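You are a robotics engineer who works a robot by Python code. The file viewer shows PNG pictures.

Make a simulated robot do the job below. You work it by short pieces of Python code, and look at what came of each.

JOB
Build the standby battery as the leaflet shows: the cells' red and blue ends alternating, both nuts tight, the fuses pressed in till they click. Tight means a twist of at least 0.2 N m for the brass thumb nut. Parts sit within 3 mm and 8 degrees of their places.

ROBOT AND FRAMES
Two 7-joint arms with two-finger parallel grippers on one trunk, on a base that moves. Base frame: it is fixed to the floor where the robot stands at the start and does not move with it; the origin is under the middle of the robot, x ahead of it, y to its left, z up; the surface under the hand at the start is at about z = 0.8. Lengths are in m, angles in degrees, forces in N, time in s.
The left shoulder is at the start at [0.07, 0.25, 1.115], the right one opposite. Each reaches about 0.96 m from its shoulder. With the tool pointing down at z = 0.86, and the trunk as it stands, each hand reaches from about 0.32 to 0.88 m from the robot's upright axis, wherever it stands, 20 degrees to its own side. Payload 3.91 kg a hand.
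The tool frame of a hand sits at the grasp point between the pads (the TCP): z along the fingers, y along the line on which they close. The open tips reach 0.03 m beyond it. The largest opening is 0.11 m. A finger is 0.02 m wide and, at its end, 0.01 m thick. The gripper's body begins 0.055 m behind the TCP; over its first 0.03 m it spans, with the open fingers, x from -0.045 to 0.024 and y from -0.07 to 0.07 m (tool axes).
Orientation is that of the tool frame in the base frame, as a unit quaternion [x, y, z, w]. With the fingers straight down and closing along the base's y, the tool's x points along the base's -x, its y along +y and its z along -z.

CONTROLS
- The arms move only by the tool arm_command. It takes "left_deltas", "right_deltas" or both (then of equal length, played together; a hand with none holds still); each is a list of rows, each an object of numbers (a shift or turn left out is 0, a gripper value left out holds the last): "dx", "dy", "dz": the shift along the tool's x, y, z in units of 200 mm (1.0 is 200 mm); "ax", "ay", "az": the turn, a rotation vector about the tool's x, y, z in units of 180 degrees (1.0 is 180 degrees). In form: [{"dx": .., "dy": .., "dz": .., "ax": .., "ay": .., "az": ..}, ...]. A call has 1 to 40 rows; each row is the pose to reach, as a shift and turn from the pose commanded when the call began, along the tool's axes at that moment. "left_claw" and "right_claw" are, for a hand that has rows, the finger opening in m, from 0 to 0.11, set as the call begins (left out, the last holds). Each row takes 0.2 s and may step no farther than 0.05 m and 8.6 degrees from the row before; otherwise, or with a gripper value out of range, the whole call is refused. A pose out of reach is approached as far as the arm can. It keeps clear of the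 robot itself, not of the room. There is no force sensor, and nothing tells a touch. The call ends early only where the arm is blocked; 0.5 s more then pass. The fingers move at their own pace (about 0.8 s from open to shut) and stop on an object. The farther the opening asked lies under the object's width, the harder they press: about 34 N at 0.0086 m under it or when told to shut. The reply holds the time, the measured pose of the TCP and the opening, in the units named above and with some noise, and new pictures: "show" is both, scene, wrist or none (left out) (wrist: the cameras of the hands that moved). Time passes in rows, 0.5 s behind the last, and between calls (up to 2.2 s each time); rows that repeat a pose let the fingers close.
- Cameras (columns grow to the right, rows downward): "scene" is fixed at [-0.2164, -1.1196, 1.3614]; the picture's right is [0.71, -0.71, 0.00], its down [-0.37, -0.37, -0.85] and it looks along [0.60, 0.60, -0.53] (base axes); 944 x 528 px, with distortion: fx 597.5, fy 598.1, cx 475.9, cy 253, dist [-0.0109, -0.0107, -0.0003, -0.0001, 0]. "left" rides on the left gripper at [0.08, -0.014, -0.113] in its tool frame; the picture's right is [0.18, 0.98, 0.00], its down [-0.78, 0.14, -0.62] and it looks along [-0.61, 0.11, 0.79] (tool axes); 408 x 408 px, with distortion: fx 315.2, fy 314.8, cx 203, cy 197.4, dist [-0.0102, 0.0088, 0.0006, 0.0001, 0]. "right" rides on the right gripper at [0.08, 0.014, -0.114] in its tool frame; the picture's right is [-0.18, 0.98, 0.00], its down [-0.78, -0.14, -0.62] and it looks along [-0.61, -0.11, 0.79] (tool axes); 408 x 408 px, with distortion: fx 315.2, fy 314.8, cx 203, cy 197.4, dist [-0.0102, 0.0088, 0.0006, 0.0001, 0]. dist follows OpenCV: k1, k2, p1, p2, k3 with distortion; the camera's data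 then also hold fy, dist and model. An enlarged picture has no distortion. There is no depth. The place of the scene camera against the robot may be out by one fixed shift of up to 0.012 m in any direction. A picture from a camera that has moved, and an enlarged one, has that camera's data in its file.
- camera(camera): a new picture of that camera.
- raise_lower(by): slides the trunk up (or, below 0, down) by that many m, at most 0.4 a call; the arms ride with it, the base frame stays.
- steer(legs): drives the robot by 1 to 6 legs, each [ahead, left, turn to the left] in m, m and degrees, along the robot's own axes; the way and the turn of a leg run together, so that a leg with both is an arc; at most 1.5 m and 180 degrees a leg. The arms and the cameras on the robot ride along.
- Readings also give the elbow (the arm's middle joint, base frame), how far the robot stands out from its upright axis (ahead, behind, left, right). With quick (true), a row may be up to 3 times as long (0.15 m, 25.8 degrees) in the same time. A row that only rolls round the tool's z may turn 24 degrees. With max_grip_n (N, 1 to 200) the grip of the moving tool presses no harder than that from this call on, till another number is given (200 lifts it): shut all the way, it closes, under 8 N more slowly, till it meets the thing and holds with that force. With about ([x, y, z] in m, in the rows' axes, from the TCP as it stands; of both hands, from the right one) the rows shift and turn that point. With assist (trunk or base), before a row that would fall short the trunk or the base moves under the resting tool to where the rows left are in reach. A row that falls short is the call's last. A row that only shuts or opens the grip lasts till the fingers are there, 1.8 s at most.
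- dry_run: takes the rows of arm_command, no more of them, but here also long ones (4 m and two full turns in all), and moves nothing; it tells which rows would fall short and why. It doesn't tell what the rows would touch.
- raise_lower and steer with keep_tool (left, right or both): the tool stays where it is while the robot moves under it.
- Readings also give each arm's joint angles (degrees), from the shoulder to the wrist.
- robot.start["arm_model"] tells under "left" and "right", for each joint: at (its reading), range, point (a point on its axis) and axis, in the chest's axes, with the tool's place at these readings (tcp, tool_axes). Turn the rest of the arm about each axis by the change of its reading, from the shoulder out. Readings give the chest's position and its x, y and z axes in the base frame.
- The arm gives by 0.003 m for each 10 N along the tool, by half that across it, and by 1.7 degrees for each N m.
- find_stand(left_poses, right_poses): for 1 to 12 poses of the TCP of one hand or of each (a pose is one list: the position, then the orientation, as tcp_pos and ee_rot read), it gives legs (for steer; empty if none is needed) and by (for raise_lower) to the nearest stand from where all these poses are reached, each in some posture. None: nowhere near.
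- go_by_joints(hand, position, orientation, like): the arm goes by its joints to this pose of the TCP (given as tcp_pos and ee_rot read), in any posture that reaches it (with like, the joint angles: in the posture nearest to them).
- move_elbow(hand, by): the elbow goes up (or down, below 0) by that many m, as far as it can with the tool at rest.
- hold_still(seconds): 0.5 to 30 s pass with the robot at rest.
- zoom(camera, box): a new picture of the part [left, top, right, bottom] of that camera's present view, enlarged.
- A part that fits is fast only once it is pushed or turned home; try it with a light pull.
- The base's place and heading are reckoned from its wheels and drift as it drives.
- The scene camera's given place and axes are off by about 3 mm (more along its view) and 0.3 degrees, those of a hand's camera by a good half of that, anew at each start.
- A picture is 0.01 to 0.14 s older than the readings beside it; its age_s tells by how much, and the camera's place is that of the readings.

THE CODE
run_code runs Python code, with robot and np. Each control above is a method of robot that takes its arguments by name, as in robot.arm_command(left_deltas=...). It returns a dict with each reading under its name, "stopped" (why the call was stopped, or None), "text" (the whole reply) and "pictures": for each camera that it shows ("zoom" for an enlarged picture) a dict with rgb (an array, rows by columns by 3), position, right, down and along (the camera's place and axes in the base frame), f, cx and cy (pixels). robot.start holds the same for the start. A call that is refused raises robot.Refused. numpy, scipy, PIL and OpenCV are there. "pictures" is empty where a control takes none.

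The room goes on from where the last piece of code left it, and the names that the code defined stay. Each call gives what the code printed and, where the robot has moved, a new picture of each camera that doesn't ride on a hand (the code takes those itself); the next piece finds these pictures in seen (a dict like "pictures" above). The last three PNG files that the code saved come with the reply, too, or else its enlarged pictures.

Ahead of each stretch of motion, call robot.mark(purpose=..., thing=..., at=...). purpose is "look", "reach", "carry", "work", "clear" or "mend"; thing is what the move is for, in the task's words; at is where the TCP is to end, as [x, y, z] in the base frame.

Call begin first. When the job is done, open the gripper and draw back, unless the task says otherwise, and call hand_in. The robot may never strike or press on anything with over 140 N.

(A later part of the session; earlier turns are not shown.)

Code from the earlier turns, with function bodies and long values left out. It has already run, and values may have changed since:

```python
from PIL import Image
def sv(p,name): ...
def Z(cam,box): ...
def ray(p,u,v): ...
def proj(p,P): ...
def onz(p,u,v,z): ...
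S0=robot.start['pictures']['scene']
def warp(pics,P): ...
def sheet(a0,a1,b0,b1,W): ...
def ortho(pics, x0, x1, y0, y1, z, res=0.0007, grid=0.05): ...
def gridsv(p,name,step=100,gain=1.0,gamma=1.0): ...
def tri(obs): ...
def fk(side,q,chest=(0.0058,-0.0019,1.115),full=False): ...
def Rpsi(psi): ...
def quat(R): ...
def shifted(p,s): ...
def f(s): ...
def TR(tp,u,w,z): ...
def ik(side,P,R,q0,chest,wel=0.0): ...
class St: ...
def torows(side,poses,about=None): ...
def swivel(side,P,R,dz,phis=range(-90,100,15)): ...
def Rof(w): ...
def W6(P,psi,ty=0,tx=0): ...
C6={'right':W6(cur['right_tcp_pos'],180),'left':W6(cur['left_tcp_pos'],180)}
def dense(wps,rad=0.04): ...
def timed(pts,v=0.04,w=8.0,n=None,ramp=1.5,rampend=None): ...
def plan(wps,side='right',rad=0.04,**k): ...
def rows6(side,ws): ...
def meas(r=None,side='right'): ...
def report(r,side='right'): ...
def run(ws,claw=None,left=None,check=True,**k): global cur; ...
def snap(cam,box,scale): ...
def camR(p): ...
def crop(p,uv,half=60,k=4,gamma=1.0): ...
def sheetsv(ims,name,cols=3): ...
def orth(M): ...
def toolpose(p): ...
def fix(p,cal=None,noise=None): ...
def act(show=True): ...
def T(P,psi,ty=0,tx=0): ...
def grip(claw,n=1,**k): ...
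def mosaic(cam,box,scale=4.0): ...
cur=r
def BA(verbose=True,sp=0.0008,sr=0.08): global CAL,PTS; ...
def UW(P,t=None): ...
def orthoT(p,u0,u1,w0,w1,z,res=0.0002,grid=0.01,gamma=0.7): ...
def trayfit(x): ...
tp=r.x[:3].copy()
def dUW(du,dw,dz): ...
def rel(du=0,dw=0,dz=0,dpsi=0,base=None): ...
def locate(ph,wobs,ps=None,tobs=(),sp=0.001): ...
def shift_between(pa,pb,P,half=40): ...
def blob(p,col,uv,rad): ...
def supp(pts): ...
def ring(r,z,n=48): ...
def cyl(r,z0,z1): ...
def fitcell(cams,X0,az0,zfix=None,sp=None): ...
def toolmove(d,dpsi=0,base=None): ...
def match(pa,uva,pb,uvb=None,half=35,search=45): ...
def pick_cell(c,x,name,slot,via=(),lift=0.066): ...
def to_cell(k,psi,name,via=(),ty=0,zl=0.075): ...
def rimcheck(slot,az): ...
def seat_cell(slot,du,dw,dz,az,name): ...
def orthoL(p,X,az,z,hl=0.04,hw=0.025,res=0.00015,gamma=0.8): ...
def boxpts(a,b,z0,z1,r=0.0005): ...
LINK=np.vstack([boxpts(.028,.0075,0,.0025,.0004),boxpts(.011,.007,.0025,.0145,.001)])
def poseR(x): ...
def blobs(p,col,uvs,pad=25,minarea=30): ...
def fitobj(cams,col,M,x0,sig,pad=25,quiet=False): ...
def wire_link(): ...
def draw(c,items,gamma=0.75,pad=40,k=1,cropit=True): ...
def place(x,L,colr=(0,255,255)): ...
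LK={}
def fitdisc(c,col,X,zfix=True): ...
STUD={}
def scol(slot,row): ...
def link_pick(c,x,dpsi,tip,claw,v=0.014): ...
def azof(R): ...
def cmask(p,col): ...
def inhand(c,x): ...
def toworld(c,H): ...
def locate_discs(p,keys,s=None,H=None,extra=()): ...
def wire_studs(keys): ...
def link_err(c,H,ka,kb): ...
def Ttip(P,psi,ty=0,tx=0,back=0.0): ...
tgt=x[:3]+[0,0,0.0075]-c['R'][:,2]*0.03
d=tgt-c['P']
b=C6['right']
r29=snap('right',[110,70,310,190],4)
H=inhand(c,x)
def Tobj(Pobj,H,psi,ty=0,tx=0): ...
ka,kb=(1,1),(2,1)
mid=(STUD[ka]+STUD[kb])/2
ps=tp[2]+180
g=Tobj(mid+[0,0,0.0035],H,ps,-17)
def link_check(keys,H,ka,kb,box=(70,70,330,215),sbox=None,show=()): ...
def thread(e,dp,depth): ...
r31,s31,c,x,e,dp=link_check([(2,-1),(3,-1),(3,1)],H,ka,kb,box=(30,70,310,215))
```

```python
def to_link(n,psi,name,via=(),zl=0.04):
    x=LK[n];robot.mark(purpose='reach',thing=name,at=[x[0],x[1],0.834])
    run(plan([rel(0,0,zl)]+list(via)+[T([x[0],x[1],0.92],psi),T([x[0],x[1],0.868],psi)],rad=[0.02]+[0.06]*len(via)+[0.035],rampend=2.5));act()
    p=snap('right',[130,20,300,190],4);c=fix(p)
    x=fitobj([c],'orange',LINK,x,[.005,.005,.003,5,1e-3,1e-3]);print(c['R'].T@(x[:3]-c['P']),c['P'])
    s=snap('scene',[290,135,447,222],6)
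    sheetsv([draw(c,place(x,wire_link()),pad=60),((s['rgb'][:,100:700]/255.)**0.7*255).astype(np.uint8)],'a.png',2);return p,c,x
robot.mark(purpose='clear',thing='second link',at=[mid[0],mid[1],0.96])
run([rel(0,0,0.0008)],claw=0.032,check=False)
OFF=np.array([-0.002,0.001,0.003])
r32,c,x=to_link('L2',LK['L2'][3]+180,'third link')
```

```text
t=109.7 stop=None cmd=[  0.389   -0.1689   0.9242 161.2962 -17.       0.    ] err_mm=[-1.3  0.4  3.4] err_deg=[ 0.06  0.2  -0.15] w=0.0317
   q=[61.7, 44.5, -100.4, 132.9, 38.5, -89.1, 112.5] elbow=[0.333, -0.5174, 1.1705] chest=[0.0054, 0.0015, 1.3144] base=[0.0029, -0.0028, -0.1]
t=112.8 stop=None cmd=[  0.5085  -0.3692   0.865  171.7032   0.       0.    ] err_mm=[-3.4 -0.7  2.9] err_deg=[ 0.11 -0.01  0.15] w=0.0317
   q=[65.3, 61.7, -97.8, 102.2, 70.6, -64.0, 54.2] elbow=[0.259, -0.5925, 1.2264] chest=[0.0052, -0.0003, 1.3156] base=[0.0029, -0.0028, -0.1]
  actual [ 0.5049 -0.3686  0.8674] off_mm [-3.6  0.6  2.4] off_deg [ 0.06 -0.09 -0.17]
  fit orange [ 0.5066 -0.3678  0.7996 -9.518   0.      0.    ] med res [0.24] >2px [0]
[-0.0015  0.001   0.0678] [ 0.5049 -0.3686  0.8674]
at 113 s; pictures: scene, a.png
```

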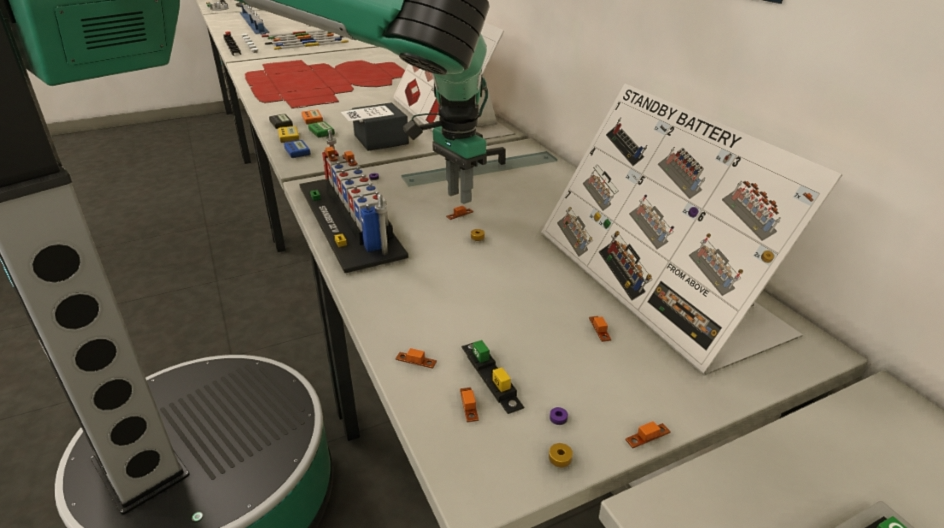

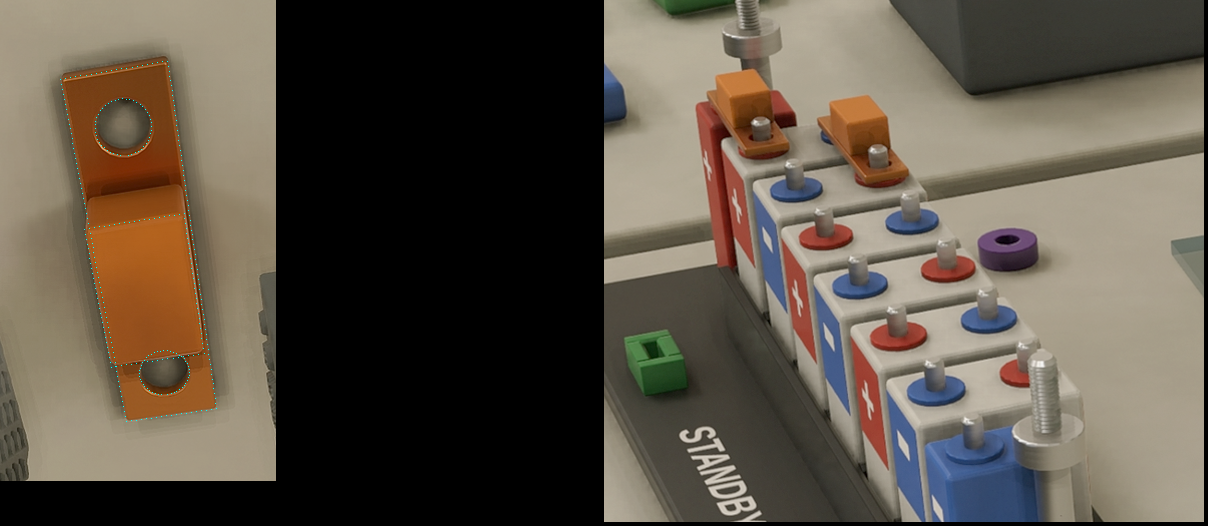

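```python
def grab_link(c,x,claw=None):
    link_pick(c,x,(x[3]-azof(c['R'])+90)%180-90,0.0042,claw)
    assert 0.011<cur['right_width']<0.016
    p=snap('right',[150,70,252,220],4);c=fix(p);x=fitobj([c],'orange',LINK,x,[.003,.003,.002,3,1,1]);H=inhand(c,x);print('  in hand',H[0])
    Image.fromarray(draw(c,place(x,wire_link()),pad=50)).save('b.png');return H
def carry_link(H,ka,kb,name,via=(),ps=None,lift=0.125):
    mid=(STUD[ka]+STUD[kb])/2;d=STUD[ka]-STUD[kb];ps=np.degrees(np.arctan2(d[1],d[0]))+180+0.15
    g=Tobj(mid+[0,0,0.0035],H,ps);robot.mark(purpose='carry',thing=name,at=list(g[:3]+[0,0,-0.009]))
    run(plan([rel(0,0,lift)]+list(via)+[Tobj(mid+[0,0,0.034],H,ps),g],rad=[0.06]+[0.06]*len(via)+[0.016],rampend=3));act()
H=grab_link(c,x)
ka,kb=(2,-1),(3,-1);OFF=np.array([-0.002,0.001,0.0038])
carry_link(H,ka,kb,'third link')
r33,s33,c,x,e,dp=link_check([(4,-1),(4,1)],H,ka,kb,box=(110,0,290,190),show=[(3,1)])
```

```text
t=114.0 stop=None cmd=[  0.5102  -0.3684   0.8314 170.6553   0.       0.    ] err_mm=[-2.8  0.4  4.2] err_deg=[0.12 0.1  0.17] w=0.0317
   q=[64.2, 59.2, -100.2, 98.5, 70.0, -60.6, 54.9] elbow=[0.2675, -0.5826, 1.2136] chest=[0.0042, -0.0014, 1.3128] base=[0.0029, -0.0028, -0.1]
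  actual [ 0.5095 -0.3664  0.835 ] off_mm [-0.7  2.   3.6] off_deg [0.01 0.   0.04]
t=114.8 stop=None cmd=[  0.5102  -0.3684   0.8314 170.6553   0.       0.    ] err_mm=[-3.1  0.1  4.1] err_deg=[0.25 0.21 0.17] w=0.0128
   q=[64.2, 59.3, -100.1, 98.4, 70.1, -60.6, 54.8] elbow=[0.2675, -0.5826, 1.2136] chest=[0.004, -0.0015, 1.3129] base=[0.0029, -0.0028, -0.1]
  fit orange [ 0.5078 -0.3665  0.7999 -9.4623 -0.4985  0.0349] med res [0.3] >2px [8]
  in hand [ 0.0012 -0.0001  0.0351]
t=118.4 stop=None cmd=[  0.3575  -0.1971   0.9324 249.4092   0.       0.    ] err_mm=[-2.6  2.4  2.8] err_deg=[0.03 0.16 0.13] w=0.0128
   q=[71.2, 51.7, -106.4, 133.6, 59.2, -76.6, 17.8] elbow=[0.3186, -0.549, 1.2219] chest=[0.0049, -0.0009, 1.3126] base=[0.0029, -0.0028, -0.1]
  actual [ 0.3536 -0.1943  0.9354] off_mm [-3.9  2.8  3. ] off_deg [0.07 0.06 0.1 ]
  noise [ 0.4 -1.4  1.3] off [-3.5  1.3  4.4] med [2.5 0.5 0.8] >2 [21 10 11]
  need du,dw,dz(mm) [ 1.58  0.16 -4.06] dpsi -0.05 pitch/roll [-0.593   0.0762]
at 118 s; pictures: scene, b.png, a.png
```

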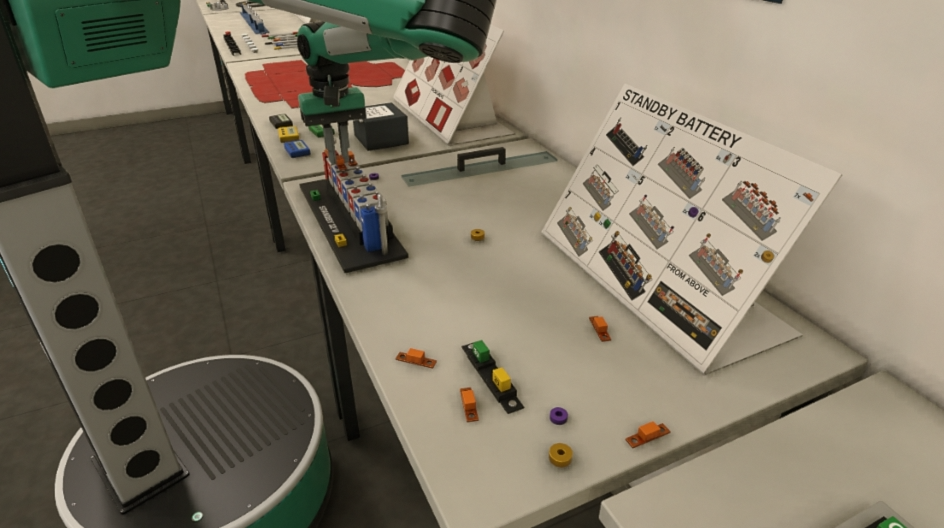

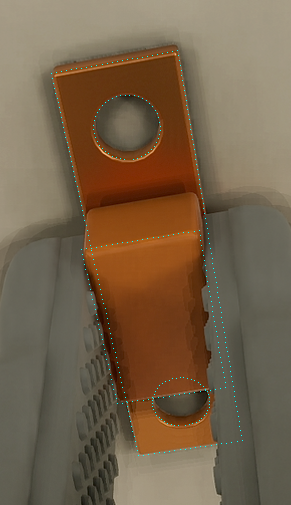

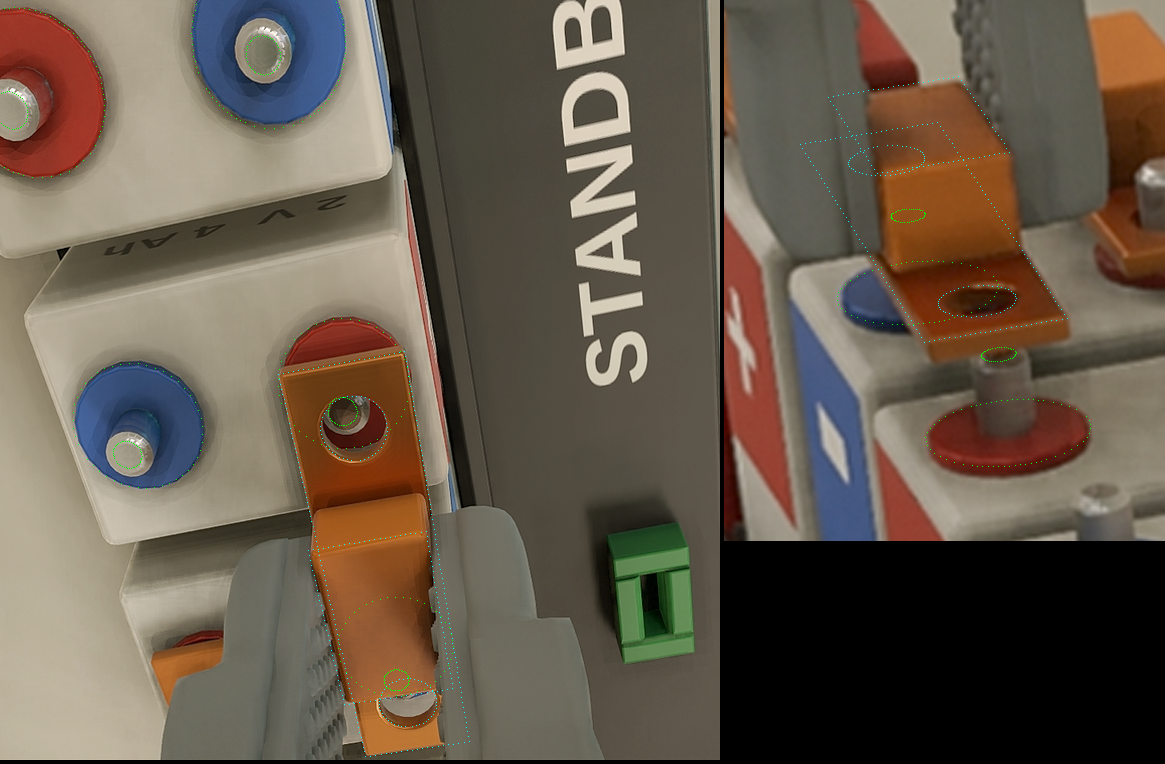

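```python
e[0]-=0.0001
thread(e,dp,0.009)
r34,s34,c,x,e,dp=link_check([(4,-1),(3,1)],H,ka,kb,box=(110,0,290,190))
```

```text
t=119.5 stop=None cmd=[  0.3589  -0.1974   0.9194 249.361    0.       0.    ] err_mm=[-1.8  0.9  4.1] err_deg=[0.03 0.16 0.18] w=0.0128
   q=[70.1, 51.5, -106.9, 132.2, 57.9, -75.6, 17.2] elbow=[0.315, -0.5486, 1.2196] chest=[0.0047, -0.0009, 1.3127] base=[0.0029, -0.0028, -0.1]
  actual [ 0.3578 -0.1963  0.9237] off_mm [-1.1  1.2  4.4] off_deg [-0.05  0.    0.15]
  noise [-1.3 -0.4  0.2] off [-2.4  0.8  4.6] med [1.1 1.2 3.3] >2 [10  4 27]
  need du,dw,dz(mm) [-1.21  0.22  8.73] dpsi -0.15 pitch/roll [-0.4944 -0.0088]
at 120 s; pictures: scene, a.png
```

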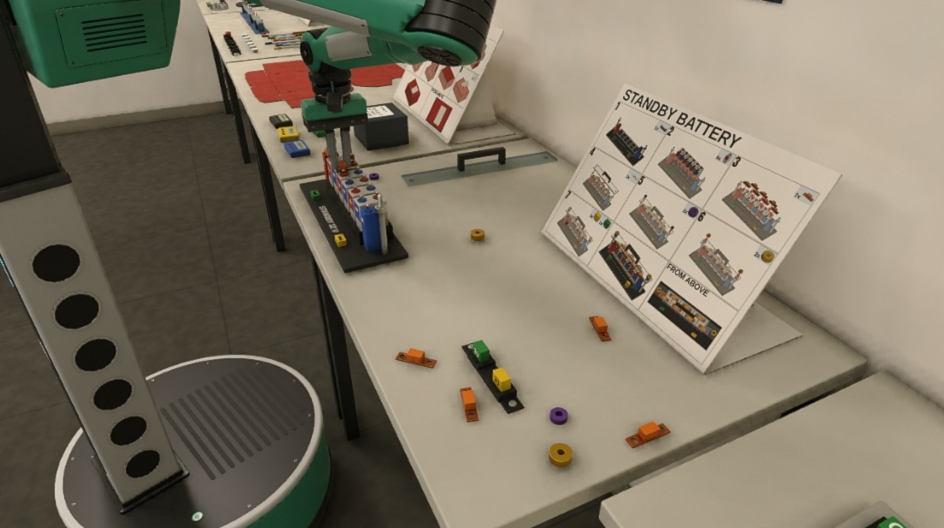

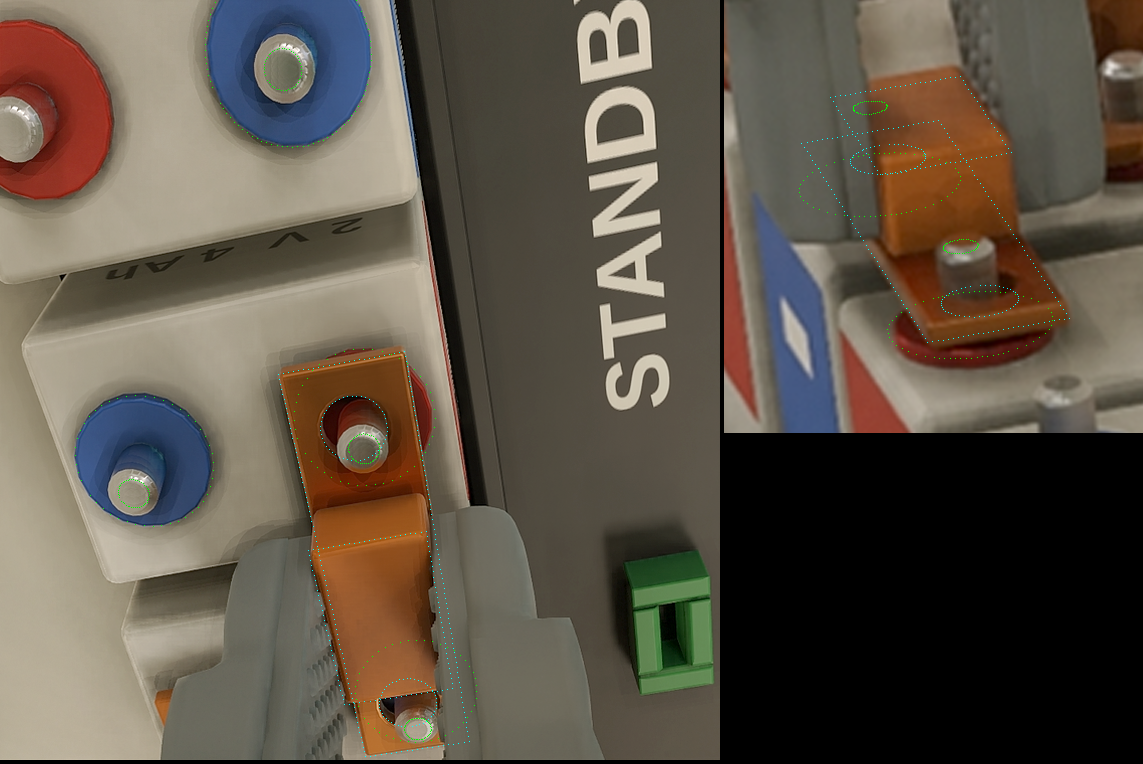

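```python
def release_link(name,claw=0.024):
    robot.mark(purpose='clear',thing=name,at=list(C6['right'][:3]+[0,0,0.04]));run([rel(0,0,0.0005)],claw=claw,check=False)
release_link('third link')
OFF=np.array([-0.002,0.001,0.003])
r35,c,x=to_link('L3',LK['L3'][3]+180,'fourth link',via=[T(TR(tp,0.085,-0.17,0.966),244)],zl=0.043)
```

```text
t=120.1 stop=None cmd=[  0.3589  -0.1974   0.9199 249.361    0.       0.    ] err_mm=[-1.8  2.2  1.6] err_deg=[ 0.03  0.16 -0.3 ] w=0.0239
   q=[69.8, 51.3, -106.9, 132.0, 57.8, -75.6, 17.7] elbow=[0.3155, -0.55, 1.214] chest=[0.005, -0.0011, 1.3125] base=[0.0029, -0.0028, -0.1]
t=124.5 stop=None cmd=[  0.4056  -0.7732   0.865  234.2508   0.       0.    ] err_mm=[-0.6 -1.   1.7] err_deg=[-0.21  0.15  0.16] w=0.0239
   q=[67.7, 82.2, -108.9, 65.5, 106.4, -51.7, -76.1] elbow=[0.1359, -0.6422, 1.2844] chest=[0.004, -0.002, 1.3178] base=[0.0029, -0.0028, -0.1]
  actual [ 0.4042 -0.7717  0.8665] off_mm [-1.4  1.5  1.5] off_deg [-0.07  0.09 -0.05]
  fit orange [ 0.4038 -0.7721  0.7993 54.874   0.      0.    ] med res [0.22] >2px [0]
[0.0004 0.0001 0.0673] [ 0.4042 -0.7717  0.8665]
at 125 s; pictures: scene, a.png
```

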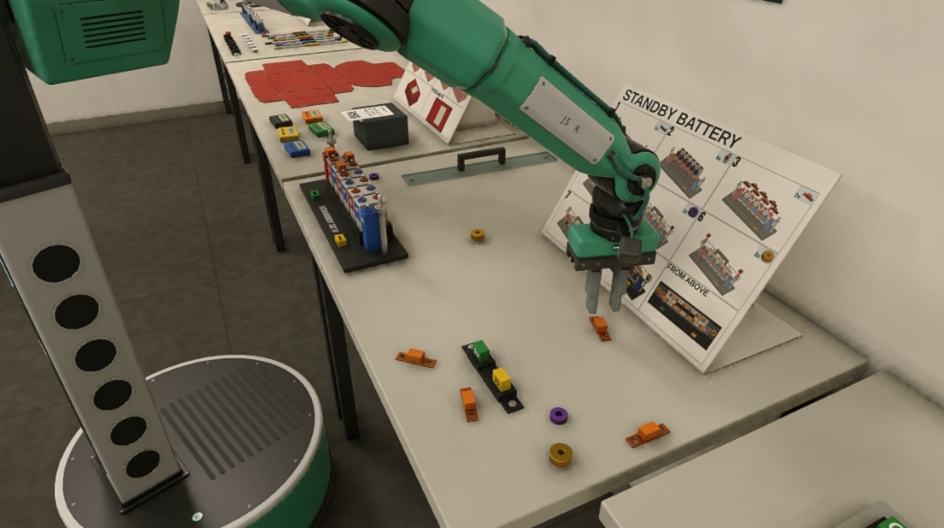

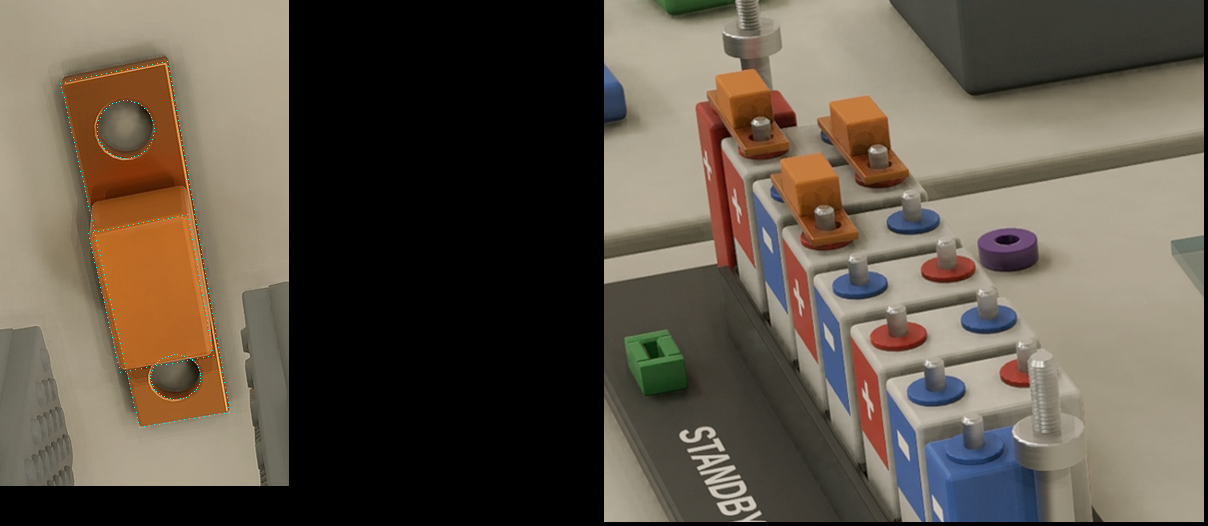

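```python
def restud(keys):
    cs=fix(snap('scene',[290,135,447,222],6))
    for k in keys:
        X,e=fitdisc(cs,scol(*k),STUD[k]);print(k,np.round((UW(X)-UW(STUD[k]))*1000,1)[:2],round(e,2),end='; ');STUD[k]=X
    print()
restud([(3,1),(4,1),(4,-1),(5,1),(5,-1)])
H=grab_link(c,x)
ka,kb=(3,1),(4,1);OFF=np.array([-0.0022,0.001,0.0038])
carry_link(H,ka,kb,'fourth link',via=[T(TR(tp,0.09,-0.19,0.966),245)],lift=0.06)
r36,s36,c,x,e,dp=link_check([(5,-1),(5,1),(4,-1)],H,ka,kb,box=(130,0,310,190))
```

```text
(3, 1) [0.5 0. ] 0.39; (4, 1) [-0.   0.1] 0.32; (4, -1) [0. 0.] 0.36; (5, 1) [0.  0.1] 0.32; (5, -1) [-0.   0.1] 0.38; 
t=125.7 stop=None cmd=[  0.4052  -0.7736   0.8319 234.9216   0.       0.    ] err_mm=[-0.2  0.3  2.1] err_deg=[-0.05  0.1  -0.15] w=0.0239
   q=[63.1, 78.6, -109.1, 61.2, 110.6, -48.2, -79.1] elbow=[0.1539, -0.6366, 1.2671] chest=[0.0042, -0.002, 1.3178] base=[0.0029, -0.0028, -0.1]
  actual [ 0.4043 -0.7718  0.8343] off_mm [-0.9  1.8  2.3] off_deg [ 0.01  0.15 -0.33]
t=126.3 stop=None cmd=[  0.4052  -0.7736   0.8319 234.9216   0.       0.    ] err_mm=[-2.  -1.   0.6] err_deg=[-0.    0.26 -0.15] w=0.013
   q=[63.1, 78.6, -109.0, 61.1, 110.7, -48.3, -79.4] elbow=[0.1539, -0.6366, 1.2671] chest=[0.0042, -0.002, 1.3178] base=[0.0029, -0.0028, -0.1]
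  fit orange [ 0.4046 -0.7744  0.7993 54.2041 -0.7902  0.0525] med res [0.34] >2px [8]
  in hand [ 0.0004 -0.0001  0.0353]
t=130.4 stop=None cmd=[  0.3702  -0.2447   0.9326 249.999    0.       0.    ] err_mm=[-3.2 -0.3  2.9] err_deg=[ 0.16 -0.03  0.21] w=0.013
   q=[72.3, 59.8, -107.2, 132.4, 60.4, -72.9, 8.3] elbow=[0.2772, -0.5843, 1.2421] chest=[0.0046, -0.0009, 1.3144] base=[0.0029, -0.0028, -0.1]
  actual [ 0.3667 -0.2436  0.9353] off_mm [-3.5  1.1  2.7] off_deg [ 0.36 -0.03  0.11]
  noise [-0.2 -1.6  0.2] off [-3.7 -0.5  2.9] med [1.4 0.7 0.4 1.5] >2 [17  7  0 16]
  need du,dw,dz(mm) [ 0.95  1.7  -2.57] dpsi 0.22 pitch/roll [-1.233  -0.0782]
at 130 s; pictures: scene, b.png, a.png
```

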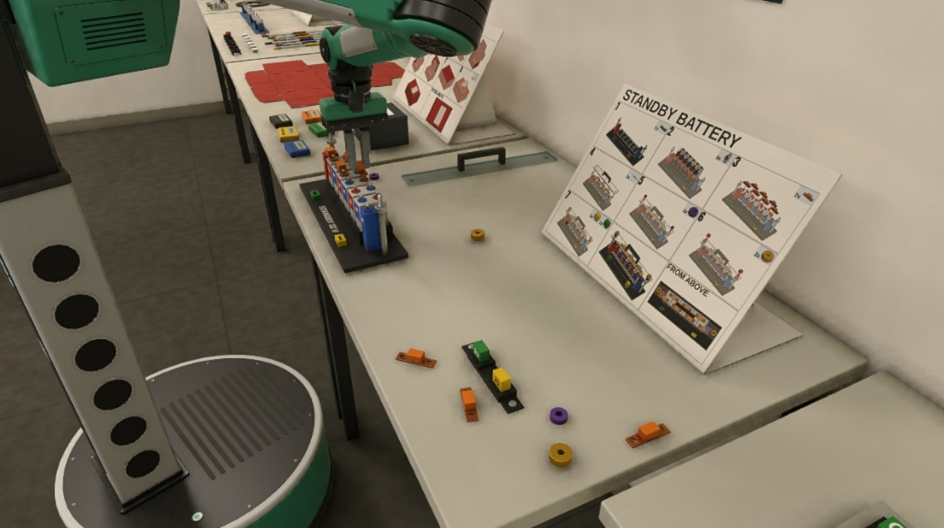

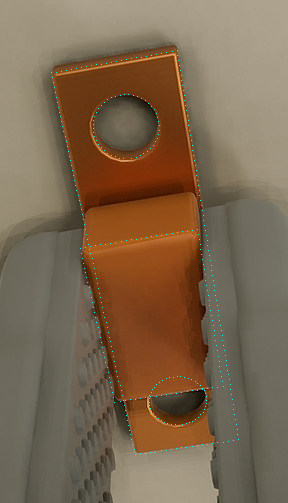

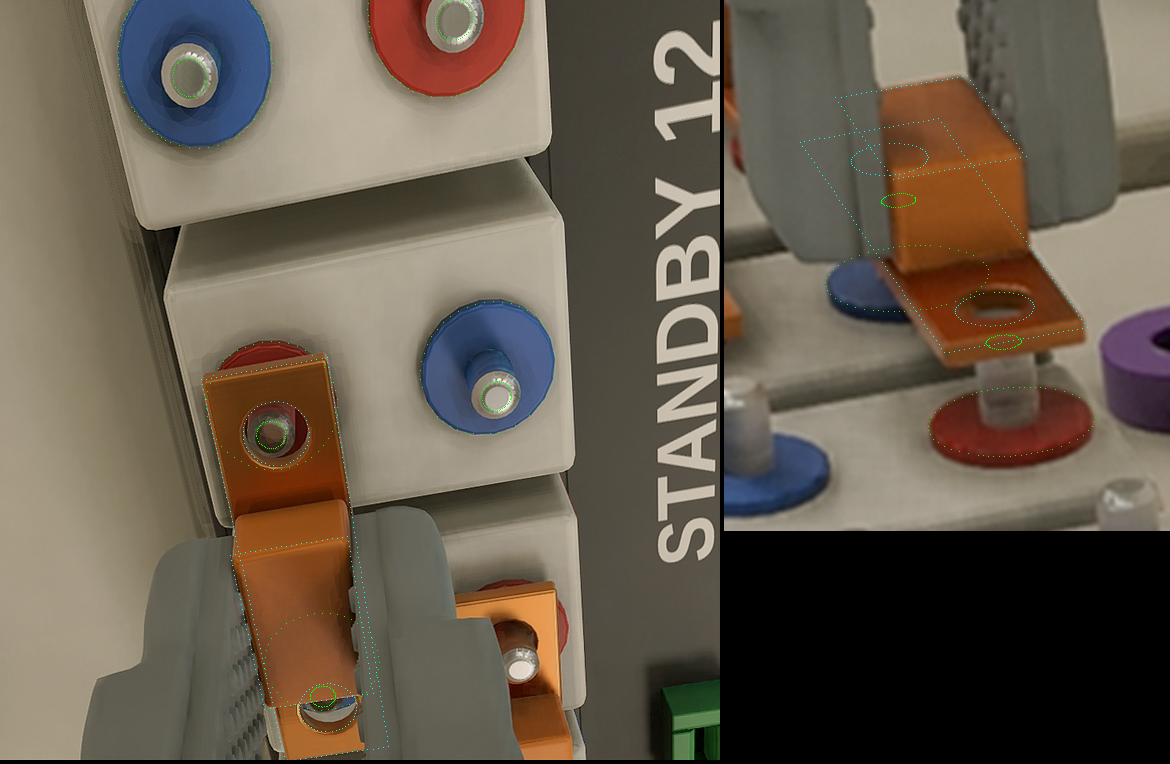

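```python
def blend(e,p,typ=(-0.0022,0.001),k=0.5):
    off=fix(p)['P']-p['c6'][:3];d=UW(np.r_[tp[:2]+off[:2]-typ,0]);e=e.copy();e[:2]+=k*d[:2];print('  corr',np.round(e*1000,2));return e
thread(blend(e,r36),dp,0.0094)
r37,s37,c,x,e,dp=link_check([(5,1),(4,-1)],H,ka,kb,box=(130,0,310,190))
```

```text
corr [ 0.5   0.75 -2.57]
t=131.7 stop=None cmd=[  0.3709  -0.2442   0.9206 250.2176   0.       0.    ] err_mm=[-3.6  1.2  3. ] err_deg=[ 0.16 -0.03 -0.01] w=0.013
   q=[71.1, 58.9, -107.4, 131.1, 59.2, -72.2, 8.5] elbow=[0.2788, -0.5842, 1.2359] chest=[0.0046, -0.0009, 1.3144] base=[0.0029, -0.0028, -0.1]
  actual [ 0.3679 -0.2409  0.9242] off_mm [-3.   3.3  3.6] off_deg [ 0.25  0.03 -0.13]
  noise [ 0.4 -2.3  0.9] off [-2.6  1.   4.5] med [0.6 0.3 1.1] >2 [11  0 10]
  need du,dw,dz(mm) [-0.08 -0.77  7.81] dpsi 0.21 pitch/roll [-1.1047 -0.061 ]
at 132 s; pictures: scene, a.png
```

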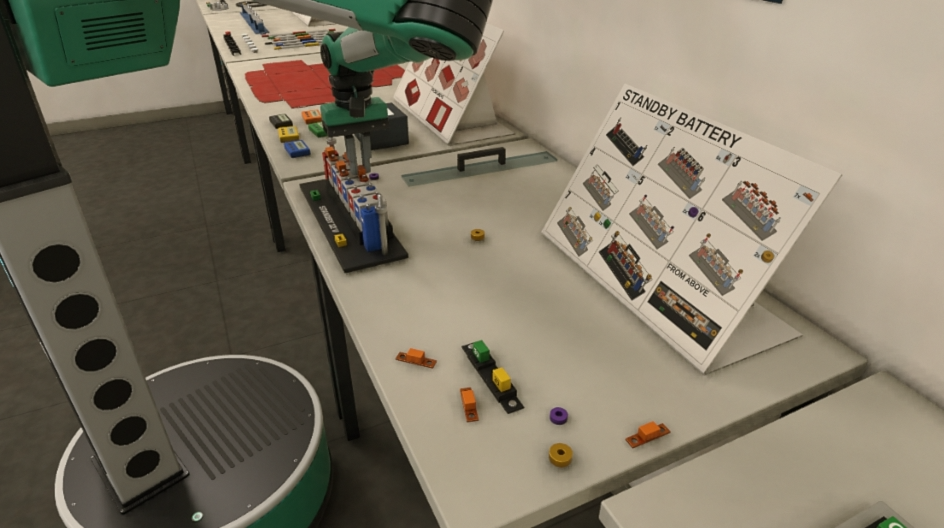

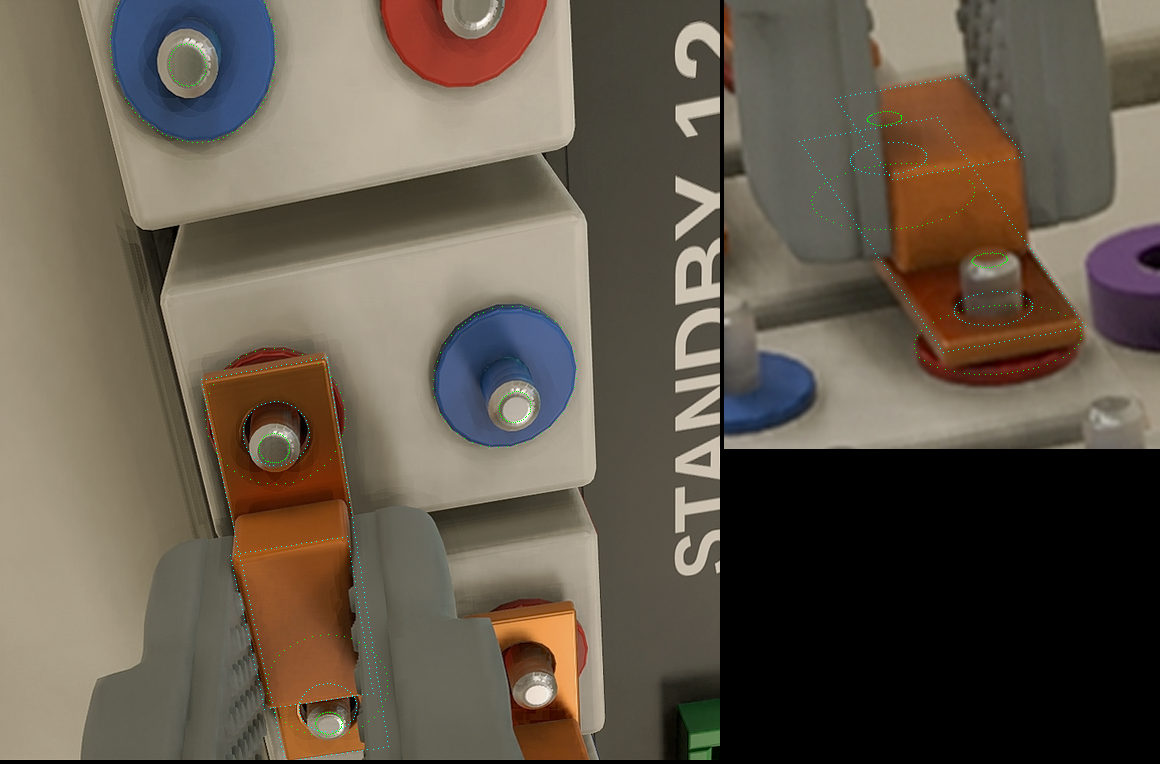

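```python
release_link('fourth link')
OFF=np.array([-0.001,0.0005,0.0015])
x=LK['L6'];print(robot.dry_run(right_deltas=rows6('right',[rel(0,0,0.04),T([x[0],x[1],0.92],160),T([x[0],x[1],0.832],160)]))['text'])
r38,c,x=to_link('L6',LK['L6'][3]+180,'fifth link',via=[T(TR(tp,0.065,-0.17,0.968),228)],zl=0.043)
```

```text
t=132.6 stop=None cmd=[  0.3709  -0.2442   0.9211 250.2176   0.       0.    ] err_mm=[-1.5  0.2  3. ] err_deg=[ 0.16 -0.03 -0.01] w=0.0237
   q=[71.2, 59.1, -107.4, 131.1, 59.3, -72.1, 8.2] elbow=[0.2786, -0.5825, 1.2384] chest=[0.0046, -0.0009, 1.3144] base=[0.0029, -0.0028, -0.1]
every row is in reach
t=138.0 stop=None cmd=[  0.2774  -0.93     0.8665 160.1154   0.       0.    ] err_mm=[-2.8  1.1  3.5] err_deg=[-0.02 -0.11  0.19] w=0.0237
   q=[56.7, 79.0, -120.1, 32.0, 147.0, -56.0, -44.1] elbow=[0.1407, -0.6372, 1.2583] chest=[0.0032, -0.0026, 1.3148] base=[0.0029, -0.0028, -0.1]
  actual [ 0.2762 -0.9289  0.8705] off_mm [-1.2  1.2  4. ] off_deg [ 0.01 -0.04 -0.09]
  fit orange [  0.2774  -0.9305   0.801  -20.5496   0.      -0.    ] med res [0.24] >2px [0]
[-0.0017 -0.0011  0.0696] [ 0.2762 -0.9289  0.8705]
at 138 s; pictures: scene, a.png
```

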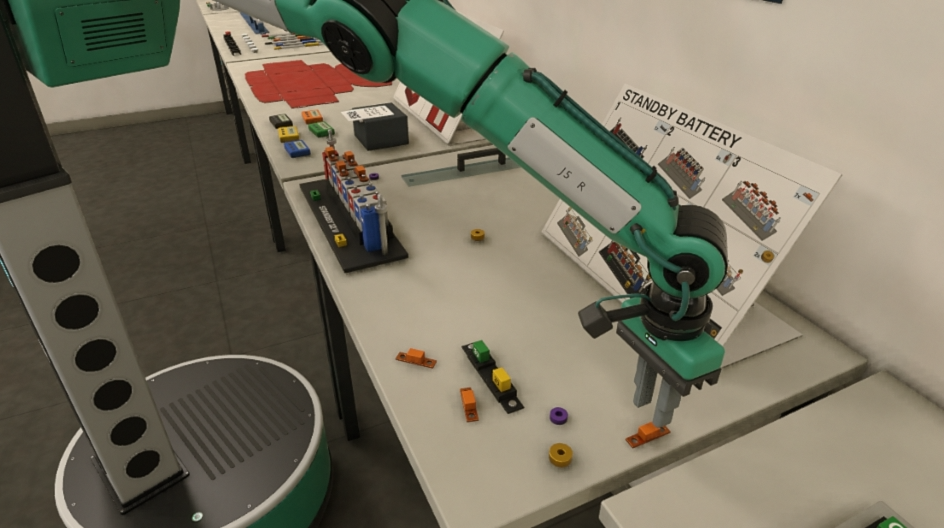

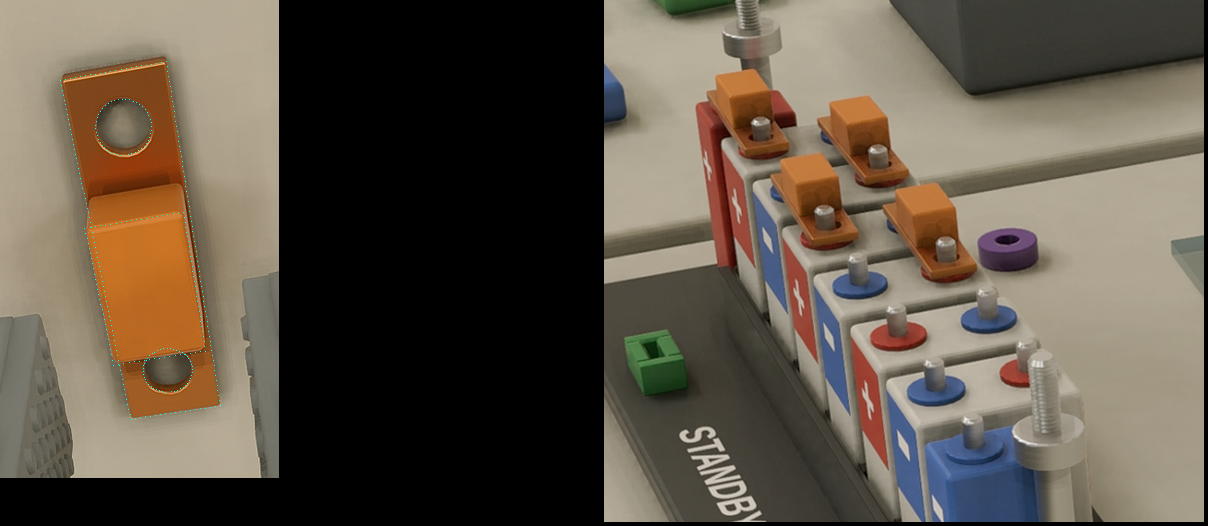

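```python
restud([(4,-1),(5,1),(5,-1),(6,-1)])
H=grab_link(c,x)
ka,kb=(4,-1),(5,-1);OFF=np.array([-0.0024,0.001,0.0036])
carry_link(H,ka,kb,'fifth link',via=[T(TR(tp,0.05,-0.2,0.974),232)],lift=0.06)
r39,s39,c,x,e,dp=link_check([(6,-1),(6,1),(5,1)],H,ka,kb,box=(90,0,290,190))
```

```text
(4, -1) [-0. -0.] 0.38; (5, 1) [0. 0.] 0.34; (5, -1) [-0.  0.] 0.37; (6, -1) [-0.  0.] 0.37; 
t=139.2 stop=None cmd=[  0.2786  -0.9316   0.8311 159.5447   0.       0.    ] err_mm=[-1.7 -0.3  2.5] err_deg=[0.25 0.07 0.17] w=0.0237
   q=[40.0, 71.6, -103.5, 18.9, 148.3, -59.6, -47.5] elbow=[0.1568, -0.6208, 1.1987] chest=[0.0036, -0.0027, 1.3134] base=[0.0029, -0.0028, -0.1]
  actual [ 0.2761 -0.9321  0.8336] off_mm [-2.5 -0.5  2.5] off_deg [ 0.11 -0.01  0.03]
t=139.8 stop=None cmd=[  0.2786  -0.9316   0.8311 159.5447   0.       0.    ] err_mm=[-1.8 -0.5  2.8] err_deg=[0.27 0.18 0.06] w=0.0125
   q=[39.8, 71.3, -103.5, 18.2, 148.5, -59.9, -47.7] elbow=[0.1588, -0.6223, 1.1968] chest=[0.0034, -0.0023, 1.3134] base=[0.0029, -0.0028, -0.1]
  fit orange [  0.2763  -0.9325   0.7991 -20.4514  -0.3758  -0.2469] med res [0.31] >2px [8]
  in hand [-0.0005 -0.0001  0.0349]
t=144.9 stop=None cmd=[  0.3305  -0.2737   0.9324 251.5726   0.       0.    ] err_mm=[-2.3  3.   2.8] err_deg=[ 0.19  0.13 -0.12] w=0.0125
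   q=[48.7, 67.6, -84.9, 137.5, 54.7, -79.5, 1.1] elbow=[0.1986, -0.6124, 1.2052] chest=[0.0045, 0.0001, 1.3173] base=[0.0029, -0.0028, -0.1]
  actual [ 0.3262 -0.2714  0.9362] off_mm [-4.4  2.3  3.8] off_deg [ 0.13  0.13 -0.29]
  noise [ 0.5 -0.7  0.8] off [-3.8  1.7  4.6] med [0.6 0.2 0.5 1.2] >2 [10  0  0 11]
  need du,dw,dz(mm) [ 1.68 -0.2  -4.48] dpsi 0.13 pitch/roll [-0.5244 -0.1719]
at 145 s; pictures: scene, b.png, a.png
```

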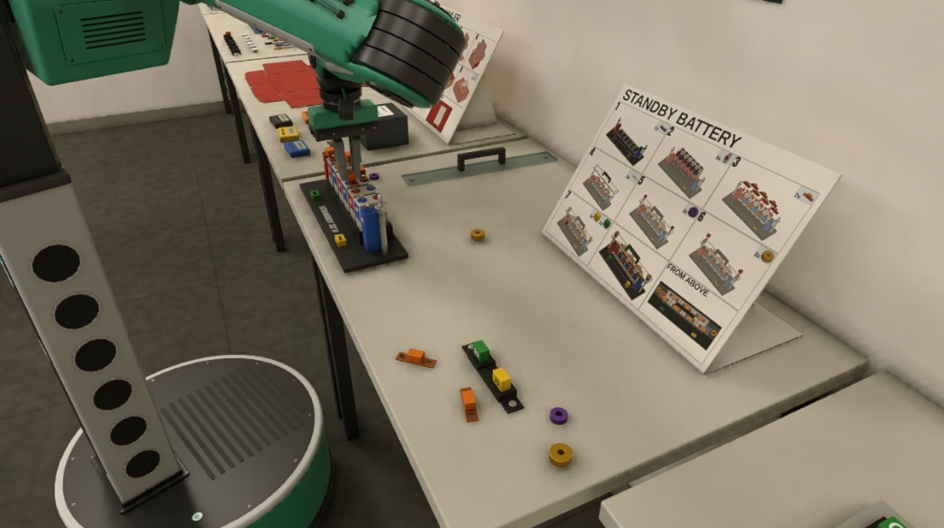

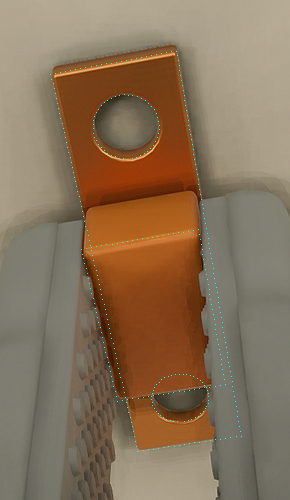

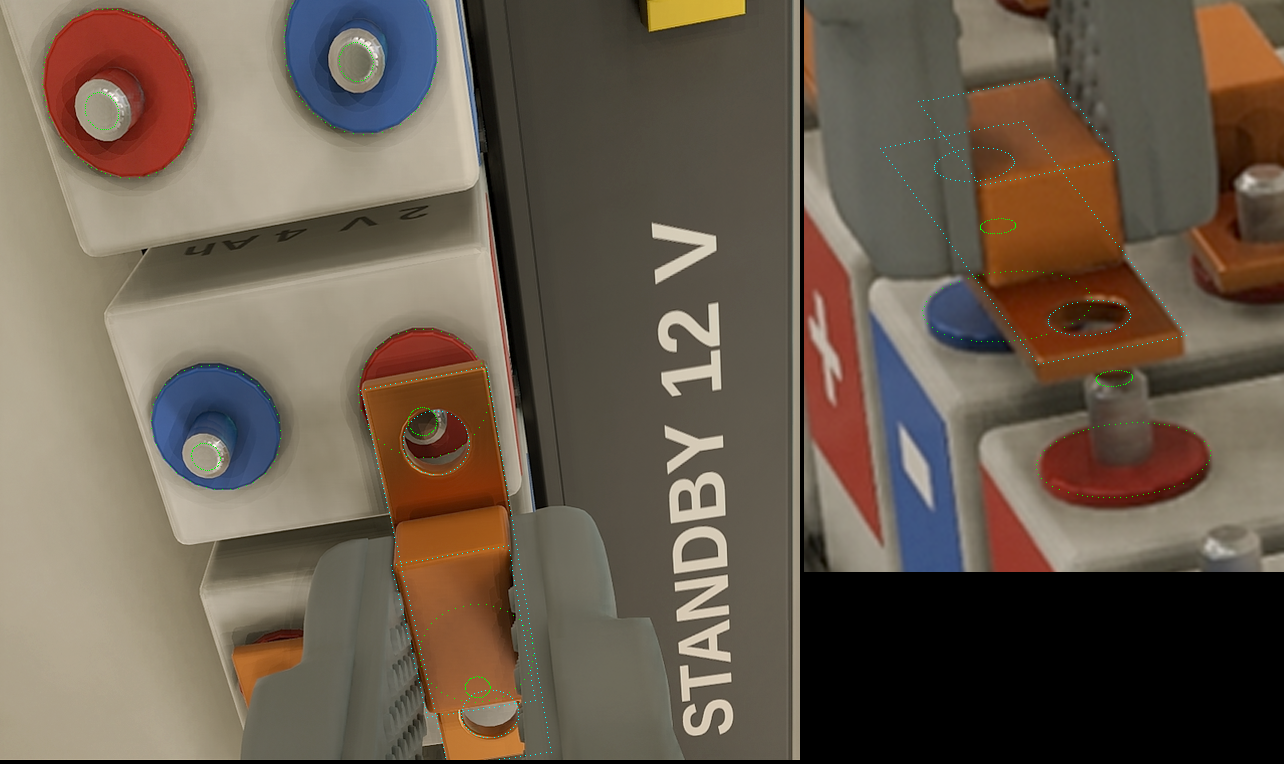

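```python
thread(blend(e,r39,typ=(-0.0024,0.001)),dp,0.009)
r40,s40,c,x,e,dp=link_check([(6,1),(5,1)],H,ka,kb,box=(90,0,290,190))
```

```text
corr [ 0.9  -0.12 -4.48]
t=146.2 stop=None cmd=[  0.3313  -0.2741   0.9189 251.7039   0.       0.    ] err_mm=[-1.7  0.6  4. ] err_deg=[ 0.12  0.23 -0.26] w=0.0125
   q=[47.8, 67.0, -85.4, 135.9, 53.6, -78.5, 0.6] elbow=[0.1993, -0.6114, 1.2003] chest=[0.0043, 0.0004, 1.3174] base=[0.0029, -0.0028, -0.1]
  actual [ 0.3296 -0.2721  0.9242] off_mm [-1.8  2.   5.3] off_deg [ 0.07  0.26 -0.37]
  noise [-0.5 -0.8 -0.1] off [-2.3  1.1  5.2] med [0.3 0.5 0.9] >2 [ 0  0 13]
  need du,dw,dz(mm) [-0.8  -0.    8.35] dpsi 0.08 pitch/roll [-0.4292 -0.0849]
at 146 s; pictures: scene, a.png
```

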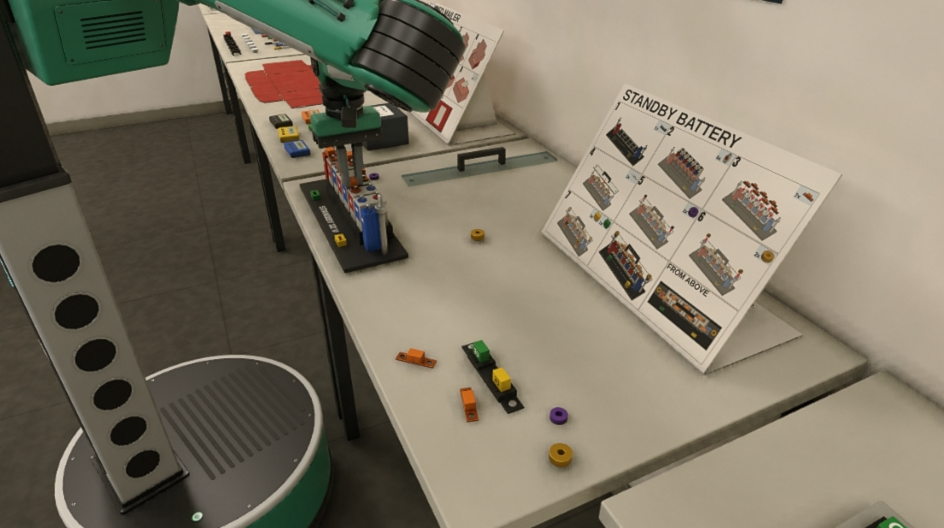

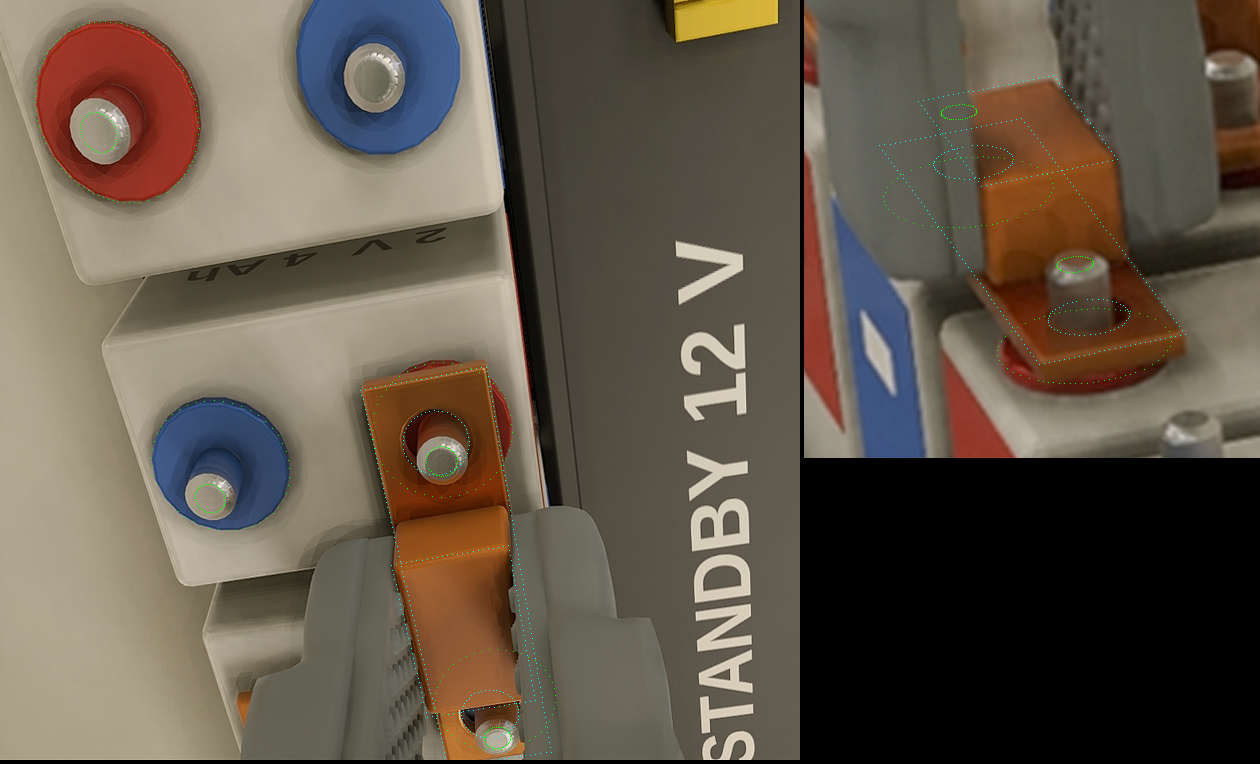

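```python
release_link('fifth link')
OFF=np.array([-0.001,0.0005,0.0025])
r41,c,x=to_link('L5',LK['L5'][3]+180,'sixth link',via=[T(TR(tp,0.0,-0.13,0.973),248),T(TR(tp,0.0,-0.24,0.973),244)],zl=0.045)
```

```text
t=146.9 stop=None cmd=[  0.3313  -0.2741   0.9194 251.7039   0.       0.    ] err_mm=[-2.  -0.3  3.5] err_deg=[-0.02  0.41  0.06] w=0.0238
   q=[47.8, 67.0, -85.5, 135.8, 53.6, -78.4, 0.0] elbow=[0.2018, -0.6098, 1.2012] chest=[0.0045, 0.0001, 1.3172] base=[0.0029, -0.0028, -0.1]
t=151.3 stop=None cmd=[  0.1624  -0.7431   0.8655 234.697    0.       0.    ] err_mm=[-1.2  1.5  1.8] err_deg=[ 0.15 -0.05  0.23] w=0.0238
   q=[49.5, 107.0, -110.4, 92.8, 107.0, -31.1, -81.3] elbow=[-0.0091, -0.6374, 1.3747] chest=[0.0025, -0.0016, 1.3155] base=[0.0029, -0.0028, -0.1]
  actual [ 0.1604 -0.7423  0.8696] off_mm [-2.   0.8  4.1] off_deg [0.29 0.05 0.1 ]
  fit orange [ 0.1614 -0.7437  0.8011 55.0077  0.      0.    ] med res [0.24] >2px [0]
[ 0.0008 -0.0019  0.0685] [ 0.1604 -0.7423  0.8696]
at 151 s; pictures: scene, a.png
```

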